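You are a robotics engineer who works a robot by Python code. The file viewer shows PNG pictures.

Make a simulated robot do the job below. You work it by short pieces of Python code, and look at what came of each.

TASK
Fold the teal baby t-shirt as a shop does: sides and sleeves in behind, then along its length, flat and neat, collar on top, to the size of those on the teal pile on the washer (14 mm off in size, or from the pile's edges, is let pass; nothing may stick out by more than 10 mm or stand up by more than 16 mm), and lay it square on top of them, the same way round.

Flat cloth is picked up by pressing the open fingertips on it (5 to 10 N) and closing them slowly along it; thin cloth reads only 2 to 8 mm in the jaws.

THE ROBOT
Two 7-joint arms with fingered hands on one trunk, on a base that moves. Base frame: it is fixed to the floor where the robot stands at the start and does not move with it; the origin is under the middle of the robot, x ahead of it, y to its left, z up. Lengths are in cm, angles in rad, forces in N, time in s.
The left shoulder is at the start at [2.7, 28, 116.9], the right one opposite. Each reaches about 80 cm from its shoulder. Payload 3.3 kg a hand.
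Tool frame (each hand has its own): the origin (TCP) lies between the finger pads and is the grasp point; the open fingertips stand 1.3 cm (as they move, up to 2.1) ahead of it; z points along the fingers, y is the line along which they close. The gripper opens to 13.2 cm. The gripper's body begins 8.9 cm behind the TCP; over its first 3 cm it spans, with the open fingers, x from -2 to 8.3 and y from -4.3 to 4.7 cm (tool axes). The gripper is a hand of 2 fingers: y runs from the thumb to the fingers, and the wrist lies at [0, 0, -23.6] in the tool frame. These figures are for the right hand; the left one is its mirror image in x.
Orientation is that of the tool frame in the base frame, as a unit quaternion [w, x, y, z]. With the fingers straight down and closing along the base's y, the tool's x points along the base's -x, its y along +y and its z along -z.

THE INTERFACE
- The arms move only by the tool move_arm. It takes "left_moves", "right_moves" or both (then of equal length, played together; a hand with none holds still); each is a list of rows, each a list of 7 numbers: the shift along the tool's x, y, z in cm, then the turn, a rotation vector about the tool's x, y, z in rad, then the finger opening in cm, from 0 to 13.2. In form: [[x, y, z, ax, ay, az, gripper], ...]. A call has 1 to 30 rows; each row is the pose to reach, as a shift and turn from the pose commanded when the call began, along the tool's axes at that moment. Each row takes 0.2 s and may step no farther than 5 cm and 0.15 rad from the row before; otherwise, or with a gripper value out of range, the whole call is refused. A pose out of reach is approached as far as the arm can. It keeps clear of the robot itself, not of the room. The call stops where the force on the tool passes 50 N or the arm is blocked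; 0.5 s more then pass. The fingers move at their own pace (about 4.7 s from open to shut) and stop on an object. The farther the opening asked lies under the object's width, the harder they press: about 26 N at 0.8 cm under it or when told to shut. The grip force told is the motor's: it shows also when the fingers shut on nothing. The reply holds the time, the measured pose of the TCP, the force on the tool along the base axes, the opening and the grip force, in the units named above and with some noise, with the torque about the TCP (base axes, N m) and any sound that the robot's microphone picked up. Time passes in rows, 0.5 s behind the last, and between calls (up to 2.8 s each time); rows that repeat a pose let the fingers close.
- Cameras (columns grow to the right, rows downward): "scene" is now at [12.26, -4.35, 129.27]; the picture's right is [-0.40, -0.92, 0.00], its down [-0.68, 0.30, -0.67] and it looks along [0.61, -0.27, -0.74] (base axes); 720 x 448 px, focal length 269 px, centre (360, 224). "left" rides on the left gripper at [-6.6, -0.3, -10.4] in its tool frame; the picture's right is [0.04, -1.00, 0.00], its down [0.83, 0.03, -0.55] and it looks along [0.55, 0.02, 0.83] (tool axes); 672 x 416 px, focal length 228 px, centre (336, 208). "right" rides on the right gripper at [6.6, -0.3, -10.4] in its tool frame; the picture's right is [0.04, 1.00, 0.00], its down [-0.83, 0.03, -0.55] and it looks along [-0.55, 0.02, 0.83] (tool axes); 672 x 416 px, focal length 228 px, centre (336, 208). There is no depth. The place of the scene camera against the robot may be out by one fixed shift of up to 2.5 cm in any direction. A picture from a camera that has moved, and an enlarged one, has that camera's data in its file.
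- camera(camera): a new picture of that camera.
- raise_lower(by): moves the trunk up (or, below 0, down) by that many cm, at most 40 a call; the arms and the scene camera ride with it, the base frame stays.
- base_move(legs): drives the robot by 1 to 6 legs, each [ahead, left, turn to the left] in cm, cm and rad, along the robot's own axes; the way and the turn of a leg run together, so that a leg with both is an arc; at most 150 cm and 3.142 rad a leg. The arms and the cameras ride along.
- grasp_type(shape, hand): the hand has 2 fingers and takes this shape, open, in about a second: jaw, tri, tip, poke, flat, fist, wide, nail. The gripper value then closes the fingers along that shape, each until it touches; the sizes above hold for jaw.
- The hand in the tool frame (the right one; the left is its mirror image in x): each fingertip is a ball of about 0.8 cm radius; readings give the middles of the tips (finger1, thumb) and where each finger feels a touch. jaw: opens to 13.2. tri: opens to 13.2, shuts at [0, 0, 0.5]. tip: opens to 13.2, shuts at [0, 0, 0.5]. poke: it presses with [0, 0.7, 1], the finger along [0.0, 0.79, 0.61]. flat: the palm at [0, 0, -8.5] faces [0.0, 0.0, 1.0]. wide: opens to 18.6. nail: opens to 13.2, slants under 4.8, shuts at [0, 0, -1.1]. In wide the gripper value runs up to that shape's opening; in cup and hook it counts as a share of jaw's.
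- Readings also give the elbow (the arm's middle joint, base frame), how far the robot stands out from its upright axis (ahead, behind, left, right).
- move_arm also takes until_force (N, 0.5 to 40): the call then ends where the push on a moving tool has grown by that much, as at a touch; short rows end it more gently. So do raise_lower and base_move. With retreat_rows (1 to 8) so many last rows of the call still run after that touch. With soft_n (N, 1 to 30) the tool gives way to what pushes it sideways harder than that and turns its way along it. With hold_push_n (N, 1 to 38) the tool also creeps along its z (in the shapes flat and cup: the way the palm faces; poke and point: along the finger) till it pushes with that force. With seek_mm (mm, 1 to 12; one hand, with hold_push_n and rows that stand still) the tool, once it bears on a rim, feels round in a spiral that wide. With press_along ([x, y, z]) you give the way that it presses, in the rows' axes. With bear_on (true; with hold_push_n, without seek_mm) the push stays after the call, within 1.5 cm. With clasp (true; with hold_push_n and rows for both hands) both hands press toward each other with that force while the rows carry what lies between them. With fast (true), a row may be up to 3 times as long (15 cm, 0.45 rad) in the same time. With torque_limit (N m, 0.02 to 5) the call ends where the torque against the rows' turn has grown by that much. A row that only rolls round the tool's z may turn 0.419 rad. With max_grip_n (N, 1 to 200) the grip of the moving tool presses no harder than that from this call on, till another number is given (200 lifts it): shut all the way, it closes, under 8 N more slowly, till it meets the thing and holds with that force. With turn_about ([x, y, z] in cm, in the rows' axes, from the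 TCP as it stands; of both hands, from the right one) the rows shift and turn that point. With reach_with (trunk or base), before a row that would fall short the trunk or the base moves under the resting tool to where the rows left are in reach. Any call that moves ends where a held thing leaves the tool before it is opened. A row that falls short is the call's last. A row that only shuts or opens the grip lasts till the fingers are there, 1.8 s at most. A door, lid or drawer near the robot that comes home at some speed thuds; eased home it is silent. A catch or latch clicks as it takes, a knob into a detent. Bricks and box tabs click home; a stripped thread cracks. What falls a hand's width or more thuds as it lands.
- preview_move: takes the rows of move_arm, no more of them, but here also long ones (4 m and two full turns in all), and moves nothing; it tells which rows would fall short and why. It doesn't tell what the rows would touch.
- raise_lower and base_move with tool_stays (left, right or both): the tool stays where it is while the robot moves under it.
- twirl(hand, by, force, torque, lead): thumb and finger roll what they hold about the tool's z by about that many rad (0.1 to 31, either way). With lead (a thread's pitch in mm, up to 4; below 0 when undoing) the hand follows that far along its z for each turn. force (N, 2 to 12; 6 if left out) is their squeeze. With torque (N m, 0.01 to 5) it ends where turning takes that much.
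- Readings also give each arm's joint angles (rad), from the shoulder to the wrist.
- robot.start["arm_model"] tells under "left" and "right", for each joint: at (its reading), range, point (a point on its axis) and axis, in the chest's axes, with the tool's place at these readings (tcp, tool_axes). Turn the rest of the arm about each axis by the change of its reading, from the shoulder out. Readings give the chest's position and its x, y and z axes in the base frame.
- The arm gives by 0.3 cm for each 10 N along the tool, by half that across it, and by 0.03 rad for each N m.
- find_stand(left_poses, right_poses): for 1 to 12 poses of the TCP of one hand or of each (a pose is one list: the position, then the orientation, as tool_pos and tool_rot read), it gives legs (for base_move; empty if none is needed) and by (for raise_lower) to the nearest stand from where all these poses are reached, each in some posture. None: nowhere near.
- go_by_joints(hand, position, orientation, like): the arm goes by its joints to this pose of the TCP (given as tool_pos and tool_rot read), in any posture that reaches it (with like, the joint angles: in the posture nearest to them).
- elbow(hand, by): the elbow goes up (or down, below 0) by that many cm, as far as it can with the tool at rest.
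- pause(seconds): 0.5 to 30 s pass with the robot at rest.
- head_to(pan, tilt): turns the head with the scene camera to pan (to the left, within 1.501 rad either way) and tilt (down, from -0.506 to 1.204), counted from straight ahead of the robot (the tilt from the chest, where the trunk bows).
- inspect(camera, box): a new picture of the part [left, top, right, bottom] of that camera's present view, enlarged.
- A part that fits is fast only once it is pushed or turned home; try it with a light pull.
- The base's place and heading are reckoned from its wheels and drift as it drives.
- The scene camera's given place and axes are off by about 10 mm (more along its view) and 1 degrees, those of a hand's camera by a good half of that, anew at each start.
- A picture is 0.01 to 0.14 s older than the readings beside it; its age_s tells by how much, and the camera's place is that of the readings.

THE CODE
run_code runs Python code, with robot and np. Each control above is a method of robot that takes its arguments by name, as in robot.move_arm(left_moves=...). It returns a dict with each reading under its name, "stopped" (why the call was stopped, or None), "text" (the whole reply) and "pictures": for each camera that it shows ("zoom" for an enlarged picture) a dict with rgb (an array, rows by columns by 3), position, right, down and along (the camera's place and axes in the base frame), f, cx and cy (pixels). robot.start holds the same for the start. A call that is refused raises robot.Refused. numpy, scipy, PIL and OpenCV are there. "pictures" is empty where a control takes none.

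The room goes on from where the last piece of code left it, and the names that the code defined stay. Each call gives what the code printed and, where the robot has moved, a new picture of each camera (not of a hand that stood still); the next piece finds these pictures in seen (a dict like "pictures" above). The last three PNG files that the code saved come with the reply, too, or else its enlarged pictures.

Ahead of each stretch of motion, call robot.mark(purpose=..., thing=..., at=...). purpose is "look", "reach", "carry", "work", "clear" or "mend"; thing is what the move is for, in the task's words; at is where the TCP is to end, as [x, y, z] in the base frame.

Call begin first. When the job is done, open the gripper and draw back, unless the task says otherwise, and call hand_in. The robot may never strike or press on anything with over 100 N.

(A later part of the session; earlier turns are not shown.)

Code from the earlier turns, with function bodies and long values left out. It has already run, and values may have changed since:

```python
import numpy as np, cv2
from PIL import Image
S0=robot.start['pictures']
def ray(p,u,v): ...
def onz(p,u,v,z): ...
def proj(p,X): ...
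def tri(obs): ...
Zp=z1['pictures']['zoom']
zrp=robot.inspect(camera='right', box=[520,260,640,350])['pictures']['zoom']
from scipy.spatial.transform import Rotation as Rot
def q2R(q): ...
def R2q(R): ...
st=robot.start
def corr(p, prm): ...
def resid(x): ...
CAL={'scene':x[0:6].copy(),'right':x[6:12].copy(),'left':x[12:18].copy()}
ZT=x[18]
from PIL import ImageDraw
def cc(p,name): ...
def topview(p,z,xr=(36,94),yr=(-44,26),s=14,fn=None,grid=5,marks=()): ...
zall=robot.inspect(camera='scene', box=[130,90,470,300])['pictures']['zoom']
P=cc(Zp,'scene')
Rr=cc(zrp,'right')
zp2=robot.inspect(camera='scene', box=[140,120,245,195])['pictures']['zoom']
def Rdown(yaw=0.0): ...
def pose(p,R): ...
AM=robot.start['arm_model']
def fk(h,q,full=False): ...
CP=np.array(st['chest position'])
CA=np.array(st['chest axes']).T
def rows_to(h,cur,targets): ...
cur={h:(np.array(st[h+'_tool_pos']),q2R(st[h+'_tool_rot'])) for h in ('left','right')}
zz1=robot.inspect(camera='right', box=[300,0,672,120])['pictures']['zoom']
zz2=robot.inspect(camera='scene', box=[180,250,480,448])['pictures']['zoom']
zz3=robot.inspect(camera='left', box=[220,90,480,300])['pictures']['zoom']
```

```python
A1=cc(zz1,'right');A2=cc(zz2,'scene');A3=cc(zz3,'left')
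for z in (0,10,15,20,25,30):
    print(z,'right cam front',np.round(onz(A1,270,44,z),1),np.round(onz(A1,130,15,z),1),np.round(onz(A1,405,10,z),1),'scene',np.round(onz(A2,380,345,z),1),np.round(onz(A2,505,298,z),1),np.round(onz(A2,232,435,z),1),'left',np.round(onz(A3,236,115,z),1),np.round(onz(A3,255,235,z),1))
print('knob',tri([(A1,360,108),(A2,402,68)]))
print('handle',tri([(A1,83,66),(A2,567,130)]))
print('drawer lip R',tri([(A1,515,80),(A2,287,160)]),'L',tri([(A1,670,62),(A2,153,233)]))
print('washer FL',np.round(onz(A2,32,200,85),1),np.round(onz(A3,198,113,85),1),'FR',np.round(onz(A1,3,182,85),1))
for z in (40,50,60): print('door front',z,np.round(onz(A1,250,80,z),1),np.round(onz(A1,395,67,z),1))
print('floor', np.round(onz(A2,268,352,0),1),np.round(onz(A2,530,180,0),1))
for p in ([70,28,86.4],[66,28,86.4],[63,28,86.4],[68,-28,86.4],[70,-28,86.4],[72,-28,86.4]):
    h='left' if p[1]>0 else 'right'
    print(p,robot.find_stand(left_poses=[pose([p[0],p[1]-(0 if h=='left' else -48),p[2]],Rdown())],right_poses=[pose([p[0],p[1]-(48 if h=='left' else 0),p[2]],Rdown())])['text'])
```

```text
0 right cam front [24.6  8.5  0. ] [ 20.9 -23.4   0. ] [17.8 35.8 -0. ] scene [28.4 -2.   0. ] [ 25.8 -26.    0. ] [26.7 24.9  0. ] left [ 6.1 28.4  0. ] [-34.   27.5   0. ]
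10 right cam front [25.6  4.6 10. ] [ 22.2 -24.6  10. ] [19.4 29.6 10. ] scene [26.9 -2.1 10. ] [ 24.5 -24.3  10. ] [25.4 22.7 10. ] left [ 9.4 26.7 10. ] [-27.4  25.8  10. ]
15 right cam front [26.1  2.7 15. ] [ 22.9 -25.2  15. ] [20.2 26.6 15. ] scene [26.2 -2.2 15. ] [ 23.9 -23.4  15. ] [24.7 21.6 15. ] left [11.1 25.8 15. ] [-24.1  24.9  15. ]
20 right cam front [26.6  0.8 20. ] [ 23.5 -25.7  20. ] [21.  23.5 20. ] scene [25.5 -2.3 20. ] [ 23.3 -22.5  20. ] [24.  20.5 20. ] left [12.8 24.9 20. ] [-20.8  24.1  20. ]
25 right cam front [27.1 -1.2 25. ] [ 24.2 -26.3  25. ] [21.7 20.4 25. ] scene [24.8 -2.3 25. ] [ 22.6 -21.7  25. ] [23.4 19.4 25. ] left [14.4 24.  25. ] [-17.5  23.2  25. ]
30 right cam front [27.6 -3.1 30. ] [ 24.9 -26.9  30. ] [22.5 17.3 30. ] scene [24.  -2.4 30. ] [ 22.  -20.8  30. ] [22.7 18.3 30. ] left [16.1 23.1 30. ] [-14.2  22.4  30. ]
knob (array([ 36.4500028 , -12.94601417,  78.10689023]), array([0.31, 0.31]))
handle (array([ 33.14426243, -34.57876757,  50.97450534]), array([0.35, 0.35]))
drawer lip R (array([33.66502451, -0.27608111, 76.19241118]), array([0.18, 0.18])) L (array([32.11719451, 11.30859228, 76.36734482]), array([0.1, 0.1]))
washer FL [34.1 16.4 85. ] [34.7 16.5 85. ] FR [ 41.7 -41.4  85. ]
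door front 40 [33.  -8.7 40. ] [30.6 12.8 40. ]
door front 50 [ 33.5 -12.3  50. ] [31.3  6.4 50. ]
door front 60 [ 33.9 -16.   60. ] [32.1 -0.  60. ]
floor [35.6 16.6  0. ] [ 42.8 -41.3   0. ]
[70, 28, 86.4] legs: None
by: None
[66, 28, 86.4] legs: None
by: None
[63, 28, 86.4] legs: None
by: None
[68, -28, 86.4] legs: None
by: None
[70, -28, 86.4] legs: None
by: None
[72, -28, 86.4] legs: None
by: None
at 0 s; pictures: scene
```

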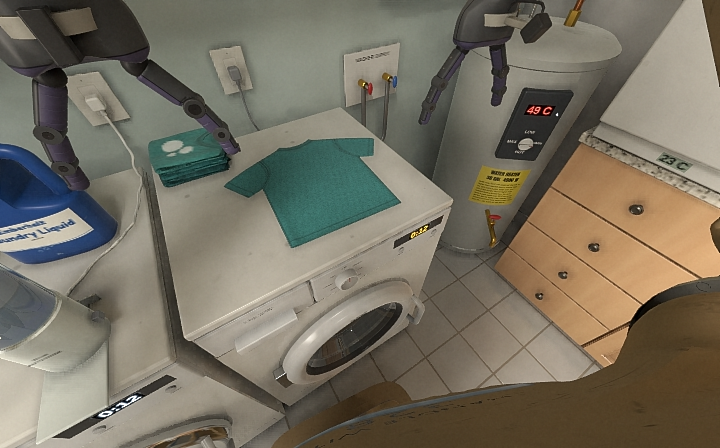

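```python
import time
YAW=0.085; O=np.array([45.33,-17.085])
es=np.array([np.cos(YAW),np.sin(YAW),0]); et=np.array([-np.sin(YAW),np.cos(YAW),0]); ez=np.array([0,0,1.])
def W(s,t,h=0): return np.array([O[0],O[1],ZT])+s*es+t*et+h*ez
def ST(X): 
    d=np.array([X[0]-O[0],X[1]-O[1],0]); return np.array([d@es,d@et])
def Rz(a): return Rot.from_rotvec([0,0,a]).as_matrix()
def Ry(a): return Rot.from_rotvec([0,a,0]).as_matrix()
def Rx(a): return Rot.from_rotvec([a,0,0]).as_matrix()
def RT(h,tilt,yaw=0,roll=0):
    # camera on the far/upper side, fingers leaning forward by tilt; roll>0: fingers point to +t
    B=np.diag([-1.,1,-1]) if h=='left' else np.diag([1.,-1,-1])
    return Rz(YAW)@Rx(roll)@Rz(yaw)@Ry(-tilt)@B
_M={}
for h in AM:
    m=AM[h]; _M[h]=(np.array(m['point']),np.array(m['axis'])/np.linalg.norm(m['axis'],axis=1)[:,None],np.array(m['at']),np.array(m['tcp']),np.array(m['tool_axes']).T,np.array(m['range']))
def rodr(a,th):
    K=np.array([[0,-a[2],a[1]],[a[2],0,-a[0]],[-a[1],a[0],0]]); return np.eye(3)+np.sin(th)*K+(1-np.cos(th))*K@K
def fkf(h,q):
    pt,ax,at,tcp,ta,_=_M[h]; R=np.eye(3);t=np.zeros(3);P=np.zeros((7,3));A=np.zeros((7,3))
    for i in range(7):
        p=R@pt[i]+t;a=R@ax[i];P[i]=p;A[i]=a;Ri=rodr(a,q[i]-at[i]);R=Ri@R;t=Ri@(t-p)+p
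    return R@tcp+t,R@ta,P,A
def chest(b):
    x,y,hd,dz=b; return np.array([x,y,116.7+dz])+Rz(hd)@np.array([1.5,-0.3,0]), Rz(hd)@Ry(0.037)
def logR(R):
    return cv2.Rodrigues(R)[0].ravel()
def ik(h,p,R,b,q0,marg=0.08,it=60,qref=None):
    c,Cx=chest(b) if len(b)==4 else b
    pl=Cx.T@(np.array(p)-c);Rl=Cx.T@R;rg=_M[h][5];lo=rg[:,0]+marg;hi=rg[:,1]-marg;lo=lo.copy();lo[3]=0.3
    q=np.clip(np.array(q0,float),lo,hi)
    for k in range(it):
        T,Rt,P,A=fkf(h,q); e=np.r_[(pl-T)/25,logR(Rl@Rt.T)]
        if np.linalg.norm(e)<1e-3 and (qref is None or k>15):break
        J=np.vstack([np.cross(A,T-P).T/25,A.T]); w=np.ones(7)
        for _ in range(3):
            Jw=J*w; Ji=Jw.T@np.linalg.inv(Jw@Jw.T+2e-3*np.eye(6)); dq=Ji@e
            if qref is not None and k<it-15: dq+=w*((np.eye(7)-Ji@Jw)@(0.2*(qref-q)))
            bad=((q+dq<lo-1e-9)&(q<=lo+1e-6))|((q+dq>hi+1e-9)&(q>=hi-1e-6))
            if not bad.any():break
            w[bad]=0
        n=np.abs(dq).max()
        q=np.clip(q+dq*min(1,0.4/max(n,1e-9)),lo,hi)
    T,Rt,P,A=fkf(h,q)
    return q,np.linalg.norm(pl-T)+25*np.linalg.norm(logR(Rl@Rt.T)),(c+P@Cx.T)
QUP={'left':np.array(st['left_joint angles']),'right':np.array(st['right_joint angles'])-[0,0,0,0,0,0,np.pi]}
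QDN={'left':np.array([1.0,0.3,0,1.0,0,-1.5,0]),'right':np.array([1.0,0.3,0,1.0,0,-1.5,0])}
for h in ('left','right'):
    T,Rt,P,A=fkf(h,QDN[h]);print(h,np.round(T,1),np.round(Rt,2),np.round(P[3],1))
def base_at(s,t,hd,dz=0): X=W(s,t); return (X[0],X[1],hd,dz)
for hd,sb in ((0.12,-35),(-0.3,-39),(-0.5,-40),(-0.7,-40)):
  for tb in (0,8,16):
    b=base_at(sb,tb,hd); out=[]
    for fam,Q in (('up',QUP),('dn',QDN)):
        o=fam+': '
        for h,s,t in (('left',24,19),('left',24,-4),('left',24,-19),('right',3.5,11.5),('right',3.5,3),('right',3.5,-11.5)):
            for tilt in np.arange(0,1.2,0.1):
                best=9
                for d7 in (0,1.5,-1.5):
                    q,e,P=ik(h,W(s,t,1.3),RT(h,tilt),b,Q[h]+[0,0,0,0,0,0,d7],it=30); best=min(best,e)
                    if e<0.2:break
                if best<0.2:break
            o+='%.1f '%tilt
        out.append(o)
    print(hd,tb,np.round(b[:2],1),out)
```

```text
left [ 62.1  47.9 -23.6] [[-0.25  0.86  0.45]
 [ 0.96  0.14  0.26]
 [ 0.16  0.49 -0.86]] [ 26.5  36.7 -12.5]
right [ 62.1 -47.7 -23.5] [[ 0.25  0.86  0.45]
 [ 0.96 -0.14 -0.26]
 [-0.16  0.49 -0.85]] [ 26.5 -36.5 -12.4]
0.12 0 [ 10.5 -20.1] ['up: 0.2 0.8 1.1 1.1 1.1 1.1 ', 'dn: 0.1 0.8 1.1 1.1 0.8 0.7 ']
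0.12 8 [  9.8 -12.1] ['up: 0.3 1.1 1.1 1.1 1.1 1.1 ', 'dn: 0.2 1.1 1.1 0.7 1.1 0.6 ']
0.12 16 [ 9.1 -4.1] ['up: 0.5 1.1 1.1 1.1 1.1 1.1 ', 'dn: 0.5 1.1 1.1 1.1 0.7 1.1 ']
-0.3 0 [  6.5 -20.4] ['up: 0.0 0.3 1.0 1.1 1.1 1.1 ', 'dn: 0.0 0.1 1.0 1.1 1.1 0.4 ']
-0.3 8 [  5.8 -12.4] ['up: 0.0 0.6 1.1 1.1 1.1 1.1 ', 'dn: 0.0 0.4 1.1 1.1 0.6 0.3 ']
-0.3 16 [ 5.1 -4.5] ['up: 0.1 1.1 1.1 1.1 1.1 1.1 ', 'dn: 0.0 1.1 1.1 0.6 0.4 0.3 ']
-0.5 0 [  5.5 -20.5] ['up: 0.0 0.1 0.7 1.1 1.1 1.1 ', 'dn: 0.4 0.0 0.4 1.1 1.1 0.7 ']
-0.5 8 [  4.8 -12.5] ['up: 0.0 0.3 1.1 1.1 1.1 1.1 ', 'dn: 0.4 0.1 1.1 1.1 0.9 0.6 ']
-0.5 16 [ 4.1 -4.5] ['up: 0.0 0.8 1.1 1.1 1.1 1.1 ', 'dn: 0.4 0.4 1.1 0.9 0.7 0.6 ']
-0.7 0 [  5.5 -20.5] ['up: 0.0 0.0 0.3 1.1 1.1 1.1 ', 'dn: 0.4 0.5 0.0 1.1 1.1 0.9 ']
-0.7 8 [  4.8 -12.5] ['up: 0.0 0.0 1.0 1.1 1.1 1.1 ', 'dn: 0.5 0.0 0.4 1.1 1.1 0.7 ']
-0.7 16 [ 4.1 -4.5] ['up: 0.0 0.3 1.1 1.1 1.1 1.1 ', 'dn: 0.5 0.1 1.1 1.1 0.9 0.6 ']
at 0 s; pictures: none, as the robot has not moved
```

```python
def bfk(h,Q):
    pt,ax,at,tcp,ta,_=_M[h];N=len(Q);R=np.tile(np.eye(3),(N,1,1));t=np.zeros((N,3));P=np.zeros((N,7,3));A=np.zeros((N,7,3))
    for i in range(7):
        a=ax[i];K=np.array([[0,-a[2],a[1]],[a[2],0,-a[0]],[-a[1],a[0],0]]);th=Q[:,i]-at[i]
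        Ri=np.eye(3)+np.sin(th)[:,None,None]*K+(1-np.cos(th))[:,None,None]*(K@K)
        P[:,i]=R@pt[i]+t;A[:,i]=R@a
        R=R@Ri; t=P[:,i]-R@pt[i]
    return R@tcp+t,R@ta,P,A
def bik(h,pl,Rl,Q0,marg=0.08,it=40,elmin=0.4):
    rg=_M[h][5];lo=rg[:,0]+marg;hi=rg[:,1]-marg;lo[3]=elmin
    Q=np.clip(np.array(Q0,float),lo,hi)
    for k in range(it+1):
        T,Rt,P,A=bfk(h,Q);e=np.c_[(pl-T)/25,Rot.from_matrix(Rl@Rt.transpose(0,2,1)).as_rotvec()]
        if k==it:break
        J=np.concatenate([np.cross(A,T[:,None]-P)/25,A],2).transpose(0,2,1);w=np.ones_like(Q)
        for _ in range(2):
            Jw=J*w[:,None,:];dq=(Jw.transpose(0,2,1)@np.linalg.solve(Jw@Jw.transpose(0,2,1)+3e-3*np.eye(6),e[:,:,None]))[:,:,0]
            w[((dq<0)&(Q<=lo+1e-6))|((dq>0)&(Q>=hi-1e-6))]=0
        n=np.abs(dq).max(1,keepdims=True);Q=np.clip(Q+dq*np.minimum(1,0.4/np.maximum(n,1e-9)),lo,hi)
    return Q,25*np.linalg.norm(e,axis=1),P
SEED={h:{'up':[QUP[h],np.array([2.2,0.2,-1.8 if h=='left' else 1.8,0.8,-1.2 if h=='left' else 1.2,0.3,0])],
         'dn':[np.array([1.0,0.2,0,1.0,0,-1.5,0]),np.array([1.4,0.3,-0.9 if h=='left' else 0.9,0.9,-0.8 if h=='left' else 0.8,-1.2,0])]} for h in ('left','right')}
def reach(h,items,fam):
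    # items: (p,R,b)
    pl=[];Rl=[]
    for p,R,b in items:
        c,Cx=chest(b);pl.append(Cx.T@(p-c));Rl.append(Cx.T@R)
    pl=np.array(pl);Rl=np.array(Rl);best=np.full(len(pl),99.);BQ=np.zeros((len(pl),7))
    for q0 in SEED[h][fam]:
        Q0=np.tile(q0,(len(pl),1));Q0[:,6]=0
        T,Rt,_,_=bfk(h,Q0); rel=Rt.transpose(0,2,1)@Rl
        ang=np.arctan2(rel[:,1,0]-rel[:,0,1],rel[:,0,0]+rel[:,1,1]); sg=np.sign(_M[h][1][6]@_M[h][4][:,2]); Q0[:,6]=sg*ang
        Q,e,P=bik(h,pl,Rl,Q0);m=e<best;best[m]=e[m];BQ[m]=Q[m]
    return best,BQ
def base_u(tb,hd,dz=0,clear=1.5):
    # nearest the washer front that the footprint allows
    rel=hd-0.124; ext=abs(np.cos(rel))*14.5+abs(np.sin(rel))*13.5+11+clear
    n=np.array([np.cos(0.124),np.sin(0.124),0]);P0=W(0,tb);u0=(P0-np.array([38.1+1.1,-12.5,0]))@n
    X=P0-es*(u0+ext)/(es@n); return (X[0],X[1],hd,dz)
tilts=np.arange(0,1.15,0.1)
def mintilt(h,pts_,bs,fam,yaw=0,roll=0):
    items=[(W(s,t,hh),RT(h,tl,yaw,roll),b) for b in bs for (s,t,hh) in pts_ for tl in tilts]
    e,_=reach(h,items,fam);ok=(e<0.3).reshape(len(bs),len(pts_),len(tilts))
    return np.where(ok.any(2),tilts[ok.argmax(2)],np.nan)
bs=[base_u(tb,hd,dz) for hd in (-0.4,-0.7,-1.0,-1.3) for tb in (0,10,20,30,40) for dz in (0,)]
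Lp=[(24,19,1.3),(24,-4,2),(24,-19,1.3)];Rp=[(3.5,11.5,1.3),(3.5,3,2),(3.5,-11.5,1.3)]
t0=time.time()
res={f:(mintilt('left',Lp,bs,f),mintilt('right',Rp,bs,f)) for f in ('up','dn')}
for i,b in enumerate(bs): print(np.round(b,1),np.round(ST(b),0),'up',res['up'][0][i].round(1),res['up'][1][i].round(1),'dn',res['dn'][0][i].round(1),res['dn'][1][i].round(1))
print(time.time()-t0)
```

```text
[  8.1 -20.3  -0.4   0. ] [-37.  -0.] up [0.  0.1 0.8] [nan nan nan] dn [0.4 0.  0.5] [nan nan 0.5]
[  6.9 -10.3  -0.4   0. ] [-38.  10.] up [0.  0.4 nan] [nan nan nan] dn [0.4 0.2 nan] [nan 0.7 0.3]
[ 5.6 -0.4 -0.4  0. ] [-38.  20.] up [0.1 nan nan] [nan nan nan] dn [ 0. nan nan] [0.6 0.4 0. ]
[ 4.4  9.5 -0.4  0. ] [-39.  30.] up [0.3 nan nan] [nan nan 0.1] dn [0.2 nan nan] [0.4 0.2 0. ]
[ 3.2 19.5 -0.4  0. ] [-39.  40.] up [ 1. nan nan] [nan 0.1 0.3] dn [0.7 nan nan] [0.2 0.  0.2]
[  7.7 -20.3  -0.7   0. ] [-38.   0.] up [0.  0.  0.2] [nan nan nan] dn [0.5 0.6 0. ] [nan nan 0.8]
[  6.4 -10.4  -0.7   0. ] [-38.  10.] up [ 0.  0. nan] [nan nan nan] dn [0.5 0.  0.5] [nan 1.  0.6]
[ 5.2 -0.4 -0.7  0. ] [-39.  20.] up [0.  0.4 nan] [nan nan nan] dn [0.5 0.2 nan] [0.9 0.7 0.5]
[ 4.   9.5 -0.7  0. ] [-39.  30.] up [ 0. nan nan] [nan nan nan] dn [ 0. nan nan] [0.7 0.5 0.4]
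[ 2.7 19.4 -0.7  0. ] [-39.  40.] up [0.3 nan nan] [nan nan 0.8] dn [0.1 nan nan] [0.5 0.5 0.7]
[  9.  -20.2  -1.    0. ] [-36.   0.] up [0.6 0.  0. ] [nan nan nan] dn [0.6 0.7 0.8] [nan nan nan]
[  7.7 -10.3  -1.    0. ] [-37.  10.] up [0.  0.  0.1] [nan nan nan] dn [nan nan  0.] [nan nan 0.9]
[ 6.5 -0.3 -1.   0. ] [-37.  20.] up [ 1.  0. nan] [nan nan nan] dn [0.6 0.6 0.4] [nan 1.  0.8]
[ 5.3  9.6 -1.   0. ] [-38.  30.] up [0.  0.4 nan] [nan nan nan] dn [0.7 0.1 nan] [1.  0.9 0.9]
[ 4.  19.5 -1.   0. ] [-38.  40.] up [ 0. nan nan] [nan nan nan] dn [0.6 nan nan] [0.9 0.9 nan]
[ 11.9 -19.9  -1.3   0. ] [-34.  -0.] up [nan nan nan] [nan nan nan] dn [0.7 nan nan] [nan nan nan]
[ 10.7 -10.   -1.3   0. ] [-34.  10.] up [nan nan  0.] [nan nan nan] dn [nan nan nan] [nan nan nan]
[ 9.5 -0.1 -1.3  0. ] [-34.  20.] up [0.3 0.  0. ] [nan nan nan] dn [nan nan  0.] [nan nan nan]
[ 8.2  9.9 -1.3  0. ] [-35.  30.] up [ 0.  0. nan] [nan nan nan] dn [nan nan 0.4] [nan nan nan]
[ 7.  19.8 -1.3  0. ] [-35.  40.] up [0.  0.4 nan] [nan nan nan] dn [nan  0. nan] [nan nan nan]
1.7547557353973389
at 0 s; pictures: none, as the robot has not moved
```

```python
def oktilts(h,pts_,b,fam,yaw,roll=0):
    items=[(W(s,t,hh),RT(h,tl,yaw,roll),b) for (s,t,hh) in pts_ for tl in tilts]
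    e,_=reach(h,items,fam);ok=(e<0.3).reshape(len(pts_),len(tilts)).all(0)
    return ''.join('#' if o else '.' for o in ok)
for dz in (-8,0,8):
  for tb,hd in ((0,0.11),(6,0.0),(10,-0.15)):
    b=base_u(tb,hd,dz); print('dz',dz,'tb',tb,'hd',hd,np.round(b,1),ST(b).round(1))
    for fam in ('up','dn'):
        print('  ',fam,'sleeve',[oktilts('left',[(25,18.6,1.3),(25,7,10),(25,-3,2)],b,fam,y) for y in (-0.25,-0.5,-0.7)],
          'hem',[oktilts('right',[(2.2,11.2,1.3),(2.2,7,5),(2.2,3.5,2)],b,fam,y) for y in (0.5,0.8)],
          'cross',[oktilts('left',[(32,5,1.5),(18,5,12),(4,5,3)],b,fam,y) for y in (0,-0.3,-0.6)] if tb==0 else '')
```

```text
dz -8 tb 0 hd 0.11 [ 12.7 -19.9   0.1  -8. ] [-32.7   0. ]
   up sleeve ['......######', '.....#######', '.....#######'] hem ['............', '............'] cross ['.......#....', '......####..', '......###...']
   dn sleeve ['......######', '.....####..#', '......###.##'] hem ['.........##.', '........####'] cross ['............', '.........#..', '........#...']
dz -8 tb 6 hd 0.0 [ 10.6 -14.    0.   -8. ] [-34.3   6. ]
   up sleeve ['.......#####', '......######', '......######'] hem ['............', '............'] cross 
   dn sleeve ['.......#####', '......######', '......##..##'] hem ['........###.', '........####'] cross 
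dz -8 tb 10 hd -0.15 [  8.6 -10.2  -0.2  -8. ] [-36.  10.]
   up sleeve ['.......#####', '......######', '.....#######'] hem ['............', '............'] cross 
   dn sleeve ['......######', '.....#######', '.....#####.#'] hem ['........####', '........#...'] cross 
dz 0 tb 0 hd 0.11 [ 12.7 -19.9   0.1   0. ] [-32.7   0. ]
   up sleeve ['......######', '.....#######', '.....######.'] hem ['............', '............'] cross ['............', '......###...', '......######']
   dn sleeve ['.....#######', '.....##.####', '.....#######'] hem ['......######', '.....#######'] cross ['............', '......####..', '......####.#']
dz 0 tb 6 hd 0.0 [ 10.6 -14.    0.    0. ] [-34.3   6. ]
   up sleeve ['.......#####', '......######', '......#####.'] hem ['............', '............'] cross 
   dn sleeve ['......######', '......######', '.....#######'] hem ['......######', '......###...'] cross 
dz 0 tb 10 hd -0.15 [  8.6 -10.2  -0.2   0. ] [-36.  10.]
   up sleeve ['.......#####', '......######', '.....######.'] hem ['............', '............'] cross 
   dn sleeve ['.....#######', '.....#######', '.....#######'] hem ['.....#######', '........#...'] cross 
dz 8 tb 0 hd 0.11 [ 12.7 -19.9   0.1   8. ] [-32.7   0. ]
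   up sleeve ['......######', '......#####.', '......####..'] hem ['............', '............'] cross ['............', '.......##.##', '.......##...']
   dn sleeve ['......######', '.....#######', '.....#######'] hem ['....########', '....########'] cross ['.......###..', '......######', '.......#####']
dz 8 tb 6 hd 0.0 [ 10.6 -14.    0.    8. ] [-34.3   6. ]
   up sleeve ['.......#####', '.......#####', '......#####.'] hem ['............', '............'] cross 
   dn sleeve ['.......#####', '......######', '......######'] hem ['....########', '....#####...'] cross 
dz 8 tb 10 hd -0.15 [  8.6 -10.2  -0.2   8. ] [-36.  10.]
   up sleeve ['.......#####', '......######', '......#####.'] hem ['............', '............'] cross 
   dn sleeve ['......######', '......######', '.....#######'] hem ['....########', '............'] cross
at 0 s; pictures: none, as the robot has not moved
```

```python
nW=np.array([np.cos(0.124),np.sin(0.124),0]);FW=np.array([39.2,-12.5,0])
def onplane(p,u,v,P0,n):
    o,d=ray(p,u,v);return o+d*((P0-o)@n)/(d@n)
for uu in (-2,-5):
    print('door',uu,[np.round(onplane(A2,u,v,FW+nW*uu,nW),1) for u,v in ((300,304),(350,290),(400,265),(450,232),(500,190),(440,80),(500,70))])
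# column segments by symmetry
for (ul,vl,ur,vr) in ((264,146,443,138),(280,200,443,194),(303,276,439,271)):
    o,d1=ray(A3,ul,vl);_,d2=ray(A3,ur,vr)
    for yc in (0,0.3):
        a=d1[1]/-d1[2];b_=d2[1]/-d2[2];k=(2*yc-2*o[1])/(a+b_);print(np.round(o+d1*k/-d1[2],1),np.round(o+d2*k/-d2[2],1))
zz4=robot.inspect(camera='right', box=[350,0,550,60])['pictures']['zoom']
zz5=robot.inspect(camera='scene', box=[250,350,430,448])['pictures']['zoom']
for k in (zz4,zz5): pass
Image.fromarray(np.clip(zz5['rgb']*1.8,0,255).astype('u1')).save('b1.png');Image.fromarray(np.clip(zz4['rgb']*1.5,0,255).astype('u1')).save('b2.png')
```

```text
door -2 [array([34.8,  6.9, 23.8]), array([35.7, -0.4, 14. ]), array([36.8, -9.7,  9.3]), array([ 38.2, -20.3,   9.4]), array([ 39.5, -30.9,  15.4]), array([ 37.8, -17.3,  70.5]), array([ 38.8, -25.7,  64.7])]
door -5 [array([31.9,  5.7, 35.8]), array([32.7, -0.7, 27.1]), array([33.7, -9. , 22.9]), array([ 34.9, -18.4,  23. ]), array([ 36.1, -27.8,  28.4]), array([ 34.6, -15.8,  77.2]), array([ 35.5, -23.2,  72.1])]
[16.1 15.8 47.4] [ 16.3 -15.8  47.4]
[17.5 15.4 50.8] [ 17.7 -14.8  50.8]
[13.6 12.3 62.7] [ 13.6 -12.3  62.7]
[15.1 12.1 65.5] [ 15.1 -11.5  65.5]
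[ 9.7  8.9 76.5] [ 9.8 -8.9 76.5]
[11.4  8.8 78.6] [11.5 -8.2 78.6]
at 0 s; pictures: b1.png, b2.png
```

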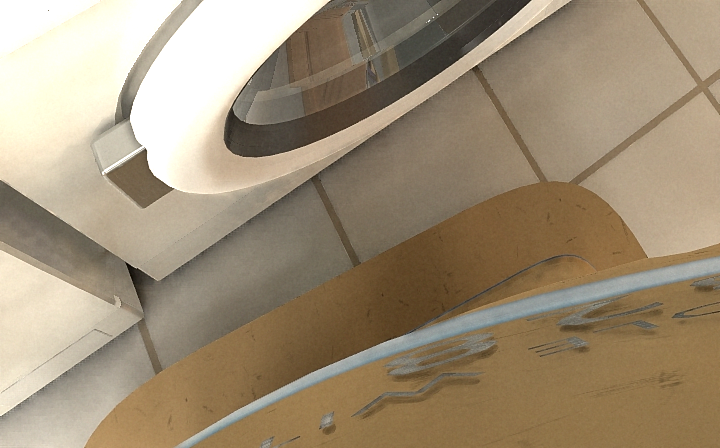

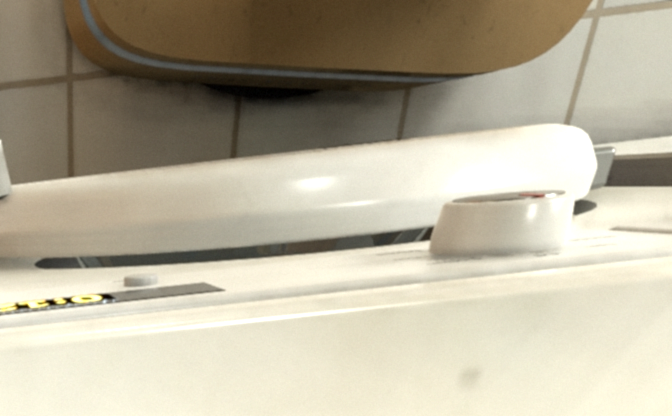

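```python
SS=cc(S0['scene'],'scene');SR=cc(S0['right'],'right');SL=cc(S0['left'],'left')
print('heater knob',tri([(SS,525,146),(SR,72,191)]))
print('heater valve',tri([(SS,494,217),(SR,170,126)]))
print('tap red',tri([(SS,369,88),(SR,288,344)]))
print('cabinet floor corner',np.round(onz(SS,497,266,5),1),np.round(onz(SS,600,365,5),1), np.round(onz(SS,581,135,90),1),np.round(onz(SS,719,205,90),1))
print('bottle base',np.round(onz(SS,112,232,85),1),np.round(onz(SS,25,263,85),1))
print('kettle',np.round(onz(SS,100,345,85),1),np.round(onz(SL,200,130,85),1),np.round(onz(SL,230,182,85),1))
B1=base_u(0,0.11,5,clear=4.0);print(B1,ST(B1),(np.array([B1[0],B1[1],0])-FW)@nW)
def ikb(h,p,R,b,fam='dn',qref=None):
    e,Q=reach(h,[(p,R,b)],fam);q=Q[0]
    q,e,P=ik(h,p,R,b,q,qref=qref);return q,e,P
for dz in (0,5,10):
    b=B1[:3]+(dz,)
    print('dz',dz)
    for h,pp,R in (('left',(25,18.6,12),RT('left',0.7,-0.5)),('left',(25,18.6,1.3),RT('left',0.7,-0.5)),('left',(25,-3,2),RT('left',0.7,-0.5)),('left',(32,5,1.5),RT('left',0.85,-0.4)),('right',(2.2,11.2,10),RT('right',0.65,0.7)),('right',(2.2,11.2,1.3),RT('right',0.65,0.7)),('right',(2.2,3.5,2),RT('right',0.65,0.7))):
        q,e,P=ikb(h,W(*pp),R,b);print(h,pp,q.round(2),round(e,2),'elbow',ST(P[3]).round(0),P[3][2].round(0),'wrist',ST(P[5]).round(0),P[5][2].round(0))
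```

```text
heater knob (array([ 64.6137876 , -95.74238822,  72.47418506]), array([0.28, 0.28]))
heater valve (array([ 57.41728   , -88.36483568,  43.48106525]), array([0.38, 0.38]))
tap red (array([ 99.71148035, -47.16994503,  88.32936574]), array([0.17, 0.17]))
cabinet floor corner [  50.6 -102.1    5. ] [  -4.7 -107.     5. ] [ 45.4 -84.9  90. ] [ 15.3 -86.7  90. ]
bottle base [64.6 30.4 85. ] [62.5 44.8 85. ]
kettle [38.5 28.7 85. ] [38.1 29.1 85. ] [28.6 27.  85. ]
(np.float64(10.226981725741645), np.float64(-20.075963261782125), 0.11, 5) [-3.52302108e+01 -3.03882425e-16] -29.687572849270023
dz 0
left (25, 18.6, 12) [ 0.87 -0.29  0.23  1.52 -0.01 -1.71  1.  ] 0.0 elbow [-10.  21.] 100.0 wrist [12. 26.] 115.0
left (25, 18.6, 1.3) [ 0.69 -0.31  0.31  1.42 -0.07 -1.45  0.93] 0.0 elbow [-13.  20.] 96.0 wrist [12. 26.] 104.0
left (25, -3, 2) [ 1.11 -0.15 -0.8   0.87 -0.75 -0.89  2.65] 0.0 elbow [-7. 22.] 105.0 wrist [12.  4.] 105.0
left (32, 5, 1.5) [ 0.87 -0.32 -0.1   0.88  0.   -0.91  1.39] 0.0 elbow [-10.  19.] 100.0 wrist [16. 12.] 102.0
right (2.2, 11.2, 10) [ 0.64 -0.32 -0.99  1.86  0.33 -1.86  1.71] 0.0 elbow [-15. -16.] 96.0 wrist [-9.  2.] 114.0
right (2.2, 11.2, 1.3) [ 0.44 -0.22 -0.96  1.79 -0.01 -1.59  1.94] 0.0 elbow [-19. -19.] 92.0 wrist [-9.  2.] 105.0
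right (2.2, 3.5, 2) [ 0.54 -0.01 -1.17  2.03  0.89 -1.72  1.3 ] 0.0 elbow [-17. -25.] 92.0 wrist [-9. -6.] 106.0
dz 5
left (25, 18.6, 12) [ 0.77 -0.3   0.26  1.49 -0.04 -1.6   0.96] 0.0 elbow [-12.  20.] 103.0 wrist [12. 26.] 115.0
left (25, 18.6, 1.3) [ 0.64 -0.3   0.35  1.31 -0.11 -1.3   0.91] 0.0 elbow [-14.  21.] 100.0 wrist [12. 26.] 104.0
left (25, -3, 2) [ 1.09 -0.15 -0.96  0.76 -0.62 -0.74  2.65] 0.0 elbow [-7. 22.] 109.0 wrist [12.  4.] 105.0
left (32, 5, 1.5) [ 0.88 -0.32 -0.05  0.68  0.01 -0.72  1.34] 0.0 elbow [-10.  19.] 105.0 wrist [16. 12.] 102.0
right (2.2, 11.2, 10) [ 0.48 -0.29 -0.92  1.84 -0.02 -1.7   1.91] 0.0 elbow [-18. -17.] 98.0 wrist [-9.  2.] 114.0
right (2.2, 11.2, 1.3) [ 0.32 -0.32 -1.07  1.63  0.93 -1.36  1.05] 0.0 elbow [-23. -16.] 96.0 wrist [-9.  2.] 105.0
right (2.2, 3.5, 2) [ 0.35 -0.1  -1.1   1.91  1.14 -1.52  0.9 ] 0.0 elbow [-21. -23.] 95.0 wrist [-9. -6.] 106.0
dz 10
left (25, 18.6, 12) [ 0.92  0.28 -0.37  1.23 -1.19 -0.85  2.6 ] 0.0 elbow [-9. 35.] 111.0 wrist [12. 26.] 115.0
left (25, 18.6, 1.3) [ 0.62 -0.28  0.38  1.17 -0.15 -1.14  0.89] 0.0 elbow [-15.  21.] 105.0 wrist [12. 26.] 104.0
left (25, -3, 2) [ 1.07 -0.22 -1.07  0.54 -0.48 -0.56  2.59] 0.0 elbow [-8. 20.] 114.0 wrist [12.  4.] 105.0
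left (32, 5, 1.5) [ 0.98 -0.31  0.02  0.3  -0.   -0.43  1.31] 0.54 elbow [-9. 20.] 113.0 wrist [15. 12.] 102.0
right (2.2, 11.2, 10) [ 0.43 -0.21 -0.98  1.77  0.   -1.55  1.94] 0.0 elbow [-19. -20.] 102.0 wrist [-9.  2.] 114.0
right (2.2, 11.2, 1.3) [ 0.35 -0.15 -1.06  1.58  0.18 -1.26  1.83] 0.0 elbow [-21. -21.] 100.0 wrist [-9.  2.] 105.0
right (2.2, 3.5, 2) [ 0.   -0.32 -0.73  1.81  0.83 -1.23  0.67] 0.0 elbow [-30. -17.] 100.0 wrist [-9. -6.] 106.0
at 0 s; pictures: none, as the robot has not moved
```

```python
LAST=dict(robot.start)
def upd(r):
    global LAST
    LAST.update({k:v for k,v in r.items() if k!='pictures'}); return r
def hp(h): return np.array(LAST[h+'_tool_pos'],float),q2R(LAST[h+'_tool_rot'])
def leg_to(x,y,hd):
    x0,y0,h0=LAST['robot x, y, heading']; th=hd-h0
    d=Rz(-(h0+th/2))@np.array([x-x0,y-y0,0]); d/=np.sinc(th/2/np.pi); return [float(d[0]),float(d[1]),float(th)]
robot.mark(purpose='reach',thing='teal baby t-shirt',at=[49.5,-9.3,112.3])
lg=leg_to(*B1[:3]);print(lg)
r=upd(robot.base_move(legs=[lg]));print(r['text'])
r=upd(robot.head_to(pan=0.05,tilt=0.8));print(r['text'])
```

```text
[8.802003266427553, -20.785841267515885, 0.107]
clock: 2.4
left_tool_pos: [49.39, -9.2, 112.31]
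left_tool_rot: [0.0, -0.053, 0.999, 0.002]
left_ft_force: [-0.3, 0.2, 0.4]
left_wrist_torque: [-0.04, -0.05, 0.0]
left_width: 13.19
left_gripper_force: 0.1
left_shape: jaw
left_fingertips: [[0.08, 7.39, 0.52], [0.03, -7.48, 0.49]]
left_joint angles: [2.536, -0.239, -2.251, 1.089, -1.288, 1.201, -1.981]
left_elbow: [28.4, 1.0, 138.1]
right_tool_pos: [56.56, -52.29, 108.13]
right_tool_rot: [-0.001, -0.054, 0.999, 0.001]
right_ft_force: [0.1, -0.1, 0.1]
right_wrist_torque: [0.02, 0.01, 0.0]
right_width: 13.19
right_gripper_force: 0.0
right_shape: jaw
right_fingertips: [[0.02, 7.46, 0.51], [-0.06, -7.43, 0.49]]
right_joint angles: [2.454, -0.157, 2.224, 1.393, 1.29, 0.901, 2.063]
right_elbow: [35.8, -43.1, 137.6]
trunk travel left (down, up): [-45.0, 31.1]
robot x, y, heading: [9.9, -20.41, 0.109]
stands out: [50.0, 30.0, 34.0, 45.0]
chest position: [11.05, -20.11, 116.84]
chest axes: [[0.9934, 0.1089, -0.0369], [-0.1089, 0.994, 0.0008], [0.0368, 0.0032, 0.9993]]
head pan, tilt: [-0.408, 0.836]
clock: 3.7
left_tool_pos: [49.42, -9.25, 112.3]
left_tool_rot: [-0.001, -0.053, 0.999, 0.003]
left_ft_force: [0.1, 0.4, 0.3]
left_wrist_torque: [-0.08, 0.02, 0.01]
left_width: 13.19
left_gripper_force: 0.0
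left_shape: jaw
left_fingertips: [[0.08, 7.39, 0.52], [0.03, -7.48, 0.49]]
left_joint angles: [2.536, -0.241, -2.253, 1.087, -1.286, 1.201, -1.981]
left_elbow: [28.4, 1.0, 138.1]
right_tool_pos: [56.59, -52.34, 108.09]
right_tool_rot: [-0.001, -0.054, 0.999, 0.001]
right_ft_force: [0.0, -0.1, 0.0]
right_wrist_torque: [0.01, 0.0, 0.0]
right_width: 13.19
right_gripper_force: 0.1
right_shape: jaw
right_fingertips: [[0.02, 7.46, 0.51], [-0.06, -7.43, 0.49]]
right_joint angles: [2.454, -0.155, 2.224, 1.393, 1.29, 0.901, 2.063]
right_elbow: [35.8, -43.2, 137.6]
trunk travel left (down, up): [-45.0, 31.1]
robot x, y, heading: [9.9, -20.41, 0.109]
stands out: [50.0, 30.0, 34.0, 46.0]
chest position: [11.07, -20.13, 116.84]
chest axes: [[0.9934, 0.1089, -0.0371], [-0.109, 0.994, 0.0012], [0.037, 0.0029, 0.9993]]
head pan, tilt: [0.051, 0.799]
at 4 s; pictures: scene, right, left
```

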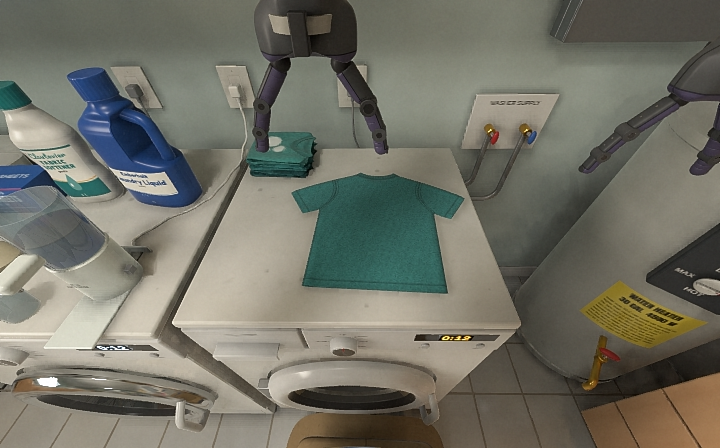

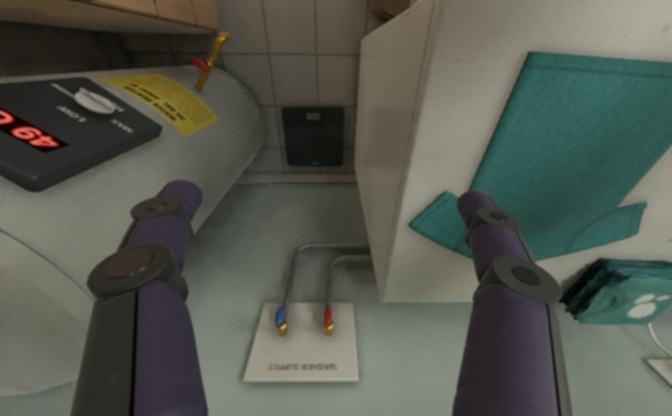

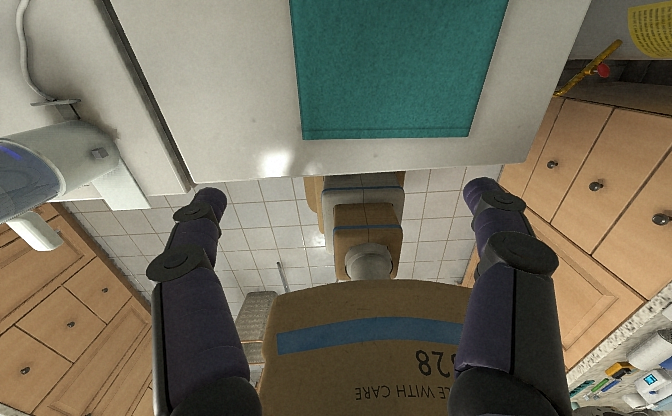

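```python
S1=dict(seen); st1=dict(LAST)
def bnow(): x,y,hd=LAST['robot x, y, heading']; return (x,y,hd,LAST['chest position'][2]-116.84)
def chest(b):
    x,y,hd,dz=b; return np.array([x,y,117.08+dz])+Rz(hd)@np.array([1.45,-0.1,0]), Rz(hd)@Ry(0.037)
b=bnow()
for h in ('left','right'):
    c,Cx=chest(b);T,Rt,_,_=fkf(h,LAST[h+'_joint angles']);print(h,(c+Cx@T).round(1),LAST[h+'_tool_pos'])
def jpath(h,q1,n=9):
    q0=np.array(LAST[h+'_joint angles']);c,Cx=chest(bnow())
    for a in np.linspace(0,1,n):
        T,Rt,P,A=fkf(h,q0+(q1-q0)*a);print('  tcp',(c+Cx@T).round(0),'z',(Cx@Rt[:,2]).round(1),'elbow',(c+Cx@P[3]).round(0),'wrist',(c+Cx@P[5]).round(0))
for h,pp,R,qr in (('left',(25,18.6,14),RT('left',0.7,-0.5),np.array([1.2,0.1,-0.6,1.2,-0.6,-1.2,2.0])),('right',(2.2,11.2,12),RT('right',0.65,0.7),np.array([0.9,0.1,-1.1,1.7,0,-1.6,2.0]))):
    q,e,P=ikb(h,W(*pp),R,b,qref=qr);print(h,q.round(2),e);jpath(h,q)
    print(robot.preview_move(**{h+'_moves':rows_to(h,hp(h),[(W(*pp),R,3)])})['text'])
Zs1=robot.inspect(camera='scene', box=[240,120,510,320])['pictures']['zoom']
Zp1=robot.inspect(camera='right', box=[550,245,672,335])['pictures']['zoom']
Zp2=robot.inspect(camera='scene', box=[230,115,340,190])['pictures']['zoom']
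```

```text
left [ 49.3  -9.4 112.8] [49.42, -9.25, 112.3]
right [ 56.4 -52.5 108.7] [56.59, -52.34, 108.09]
left [ 0.97 -0.32  0.46  1.44 -0.66 -1.75  1.45] 0.0007867174649295553
  tcp [ 49.  -9. 113.] z [ 0.  0. -1.] elbow [ 29.   1. 138.] wrist [ 49.  -9. 136.]
  tcp [ 50. -19. 107.] z [ 0.1 -0.1 -1. ] elbow [ 32.   0. 135.] wrist [ 48. -16. 131.]
  tcp [ 48. -31. 108.] z [ 0.1 -0.4 -0.9] elbow [ 34.   0. 131.] wrist [ 45. -21. 129.]
  tcp [ 47. -40. 114.] z [ 0.2 -0.7 -0.7] elbow [ 36.   0. 127.] wrist [ 43. -23. 130.]
  tcp [ 50. -43. 125.] z [ 0.3 -0.9 -0.3] elbow [ 38.   1. 123.] wrist [ 42. -22. 132.]
  tcp [ 58. -36. 133.] z [ 0.6 -0.8 -0.1] elbow [ 38.   1. 118.] wrist [ 45. -17. 134.]
  tcp [ 68. -23. 131.] z [ 0.8 -0.6 -0.1] elbow [ 38.   2. 113.] wrist [ 49.  -9. 133.]
  tcp [ 74.  -8. 118.] z [ 0.9 -0.3 -0.4] elbow [ 37.   2. 108.] wrist [ 53.   0. 127.]
  tcp [69.  4. 99.] z [ 0.6 -0.3 -0.8] elbow [ 35.   3. 103.] wrist [ 55.  10. 117.]
every row is in reach
left fingertips at the last pose, as now bent (base frame): [[71.8, 10.3, 98.8], [65.8, -3.3, 98.8]]
right [ 0.75 -0.32 -1.06  1.84  0.58 -1.91  1.57] 0.026684420259156627
  tcp [ 56. -53. 109.] z [ 0.  0. -1.] elbow [ 36. -43. 138.] wrist [ 56. -53. 132.]
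  tcp [ 60. -65. 107.] z [ 0.2 -0.2 -1. ] elbow [ 39. -43. 134.] wrist [ 55. -60. 130.]
  tcp [ 61. -77. 113.] z [ 0.3 -0.6 -0.7] elbow [ 42. -42. 130.] wrist [ 53. -63. 131.]
  tcp [ 64. -80. 126.] z [ 0.5 -0.8 -0.3] elbow [ 43. -41. 125.] wrist [ 52. -62. 134.]
  tcp [ 69. -72. 138.] z [ 0.7 -0.7  0.1] elbow [ 44. -39. 119.] wrist [ 52. -56. 136.]
  tcp [ 74. -52. 142.] z [ 0.9 -0.3  0.2] elbow [ 43. -38. 114.] wrist [ 52. -46. 136.]
  tcp [ 74. -29. 133.] z [1.  0.2 0. ] elbow [ 41. -36. 108.] wrist [ 50. -34. 132.]
  tcp [ 64. -12. 115.] z [ 0.8  0.5 -0.4] elbow [ 38. -35. 103.] wrist [ 46. -24. 124.]
  tcp [47. -6. 97.] z [ 0.4  0.4 -0.8] elbow [ 33. -34.  98.] wrist [ 36. -16. 116.]
right hand would fall short: row 1 (row 1: joint 3, 7 at its end (1 is at the shoulder); short by 31.1 cm and 1.588 rad; another posture of the arm reaches the last pose; with reach_with the robot looks for a place from which the rows are in reach)
right fingertips at the last pose, as now bent (base frame): [[51.9, -10.7, 96.8], [41.4, -0.2, 96.8]]
at 4 s; pictures: scene, 043_zoom.png, 044_zoom.png, 045_zoom.png
```

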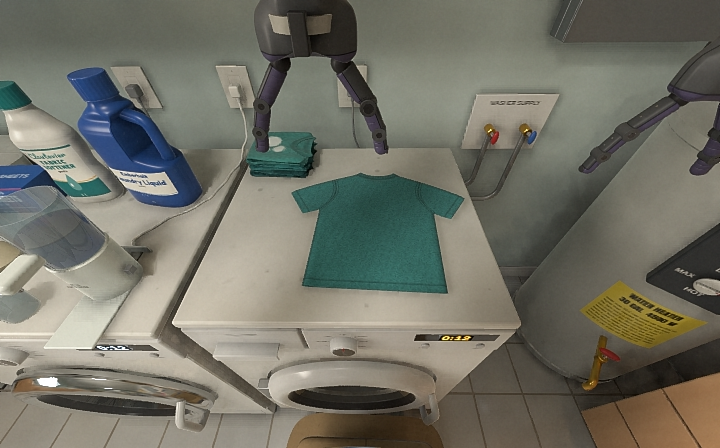

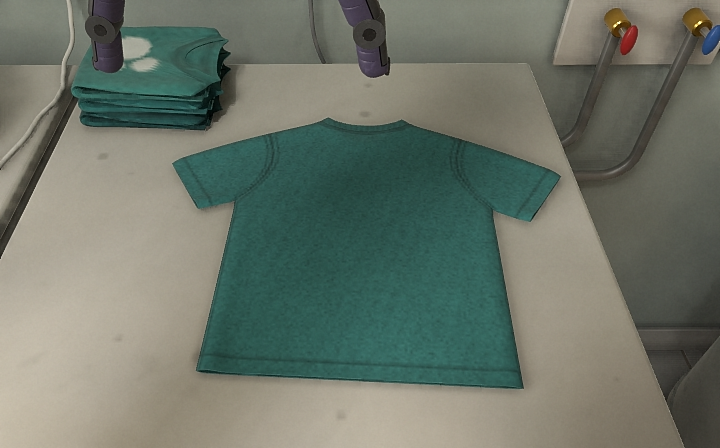

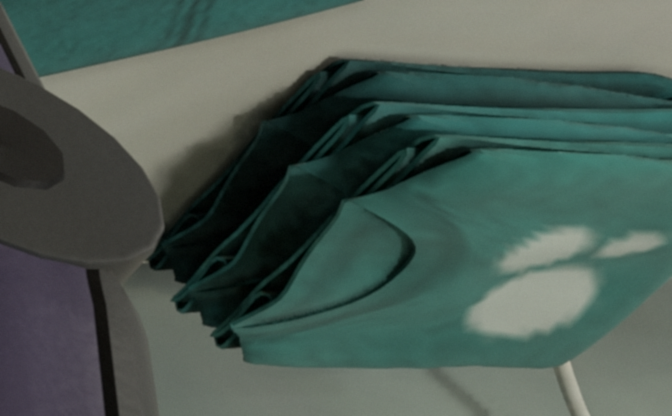

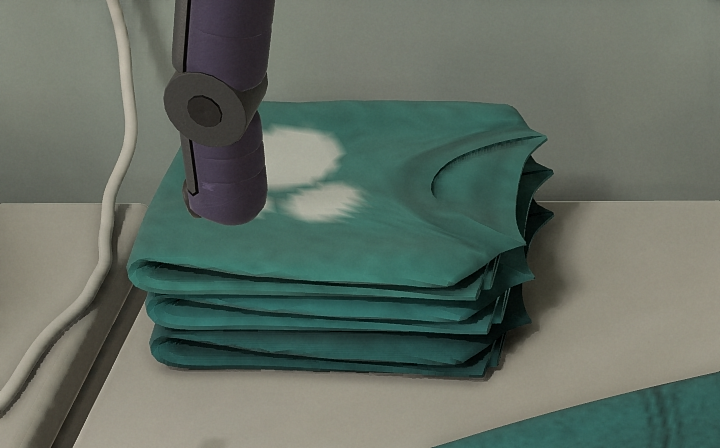

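```python
def pv(h,seq):
    r=robot.preview_move(**{h+'_moves':rows_to(h,hp(h),[(p,R,3) for p,R in seq])});return r['text'].split('\n')[0]
def mir(h,seq):
    # seq given for the left hand; mirrored for the right
    m=1 if h=='left' else -1
    return [(W(s,m*t,hh),RT(h,tl,m*yw)) for s,t,hh,tl,yw in seq]
SLV=[(25,18.6,10,0.7,-0.5),(25,18.6,1.3,0.7,-0.5),(25,8,10,0.7,-0.5),(25,-3,2,0.7,-0.5),(25,-3,10,0.7,-0.5)]
HEM=[(2.2,-11.2,10,0.65,-0.7),(2.2,-11.2,1.3,0.65,-0.7),(2.2,-7,5,0.65,-0.7),(2.2,-3.5,2,0.65,-0.7),(2.2,-3.5,10,0.65,-0.7)]
CRS=[(32,5,10,0.85,-0.4),(32,5,1.5,0.85,-0.4),(18,5,14,0.8,-0.4),(4,5,3,0.7,-0.4)]
print('L',pv('left',mir('left',SLV+HEM+CRS)))
p0,R0=hp('right'); s0,t0=ST(p0)
def Rr_(tilt,yaw,spin): return RT('right',tilt,yaw)@Rz(spin)
for name,pre in (
 ('long way',[(W(s0,t0+8*k,23),Rr_(0.16*k,0.17*k,np.pi*(1-k/4)*1)) for k in (1,2,3)]),
 ('short way',[(W(s0,t0+8*k,23),Rr_(0.16*k,0.17*k,-np.pi*(1-k/4))) for k in (1,2,3)]),
 ('short way, flat',[(W(s0+6,t0+7*k,26),Rr_(tl,0.17*k,-np.pi*(1-k/4))) for k,tl in ((0.5,0.6),(1,1.1),(2,1.2),(3,1.0))]),
 ('long way, flat',[(W(s0+6,t0+7*k,26),Rr_(tl,0.17*k,np.pi*(1-k/4))) for k,tl in ((0.5,0.6),(1,1.1),(2,1.2),(3,1.0))]),
 ):
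    print(name,pv('right',pre+mir('right',HEM+SLV+CRS)))
SC=cc(S1['scene'],'scene')
print('wall box',[np.round(onplane(SC,u,v,FW+nW*uu,nW),0) for u,v,uu in ((552,37,63),(563,42,45),(563,42,55))])
```

```text
L every row is in reach
long way right hand would fall short: row 1, 2, 3, 4, 5, 6, 7, 8, 9, 10, 11, 12, 13, 14, 15, 16, 17 (row 1: the arm would meet the robot's body; short by 1.6 cm and 0.192 rad; another posture of the arm reaches the last pose; with reach_with the robot looks for a place from which the rows are in reach)
short way right hand would fall short: row 2, 3, 4, 5, 6, 7, 8, 9, 10, 11, 12, 13, 14, 15, 16, 17 (row 2: the arm would meet the robot's body; short by 6.0 cm and 0.489 rad; another posture of the arm reaches the last pose; with reach_with the robot looks for a place from which the rows are in reach)
short way, flat right hand would fall short: row 4, 5, 6, 7, 8, 9, 10, 11, 12, 13, 14, 15, 16, 17, 18 (row 4: the arm would meet the robot's body; short by 5.2 cm and 0.611 rad; another posture of the arm reaches the last pose; with reach_with the robot looks for a place from which the rows are in reach)
long way, flat right hand would fall short: row 4, 5, 6, 7, 8, 9, 10, 11, 12, 13, 14, 15, 16, 17, 18 (row 4: the arm would meet the robot's body; short by 4.6 cm and 0.628 rad; another posture of the arm reaches the last pose; with reach_with the robot looks for a place from which the rows are in reach)
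wall box [array([108., -55., 112.]), array([ 89., -50., 115.]), array([100., -55., 113.])]
at 4 s; pictures: scene
```

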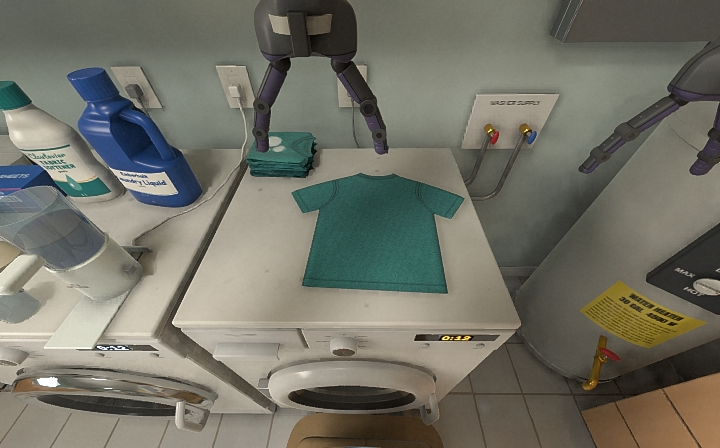

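```python
Zr1=robot.inspect(camera='right', box=[380,30,672,300])['pictures']['zoom']
Zl1=robot.inspect(camera='left', box=[240,20,540,200])['pictures']['zoom']
Zt1=robot.inspect(camera='scene', box=[560,110,720,210])['pictures']['zoom']
```

```text
at 4 s; pictures: 053_zoom.png, 054_zoom.png, 055_zoom.png
```

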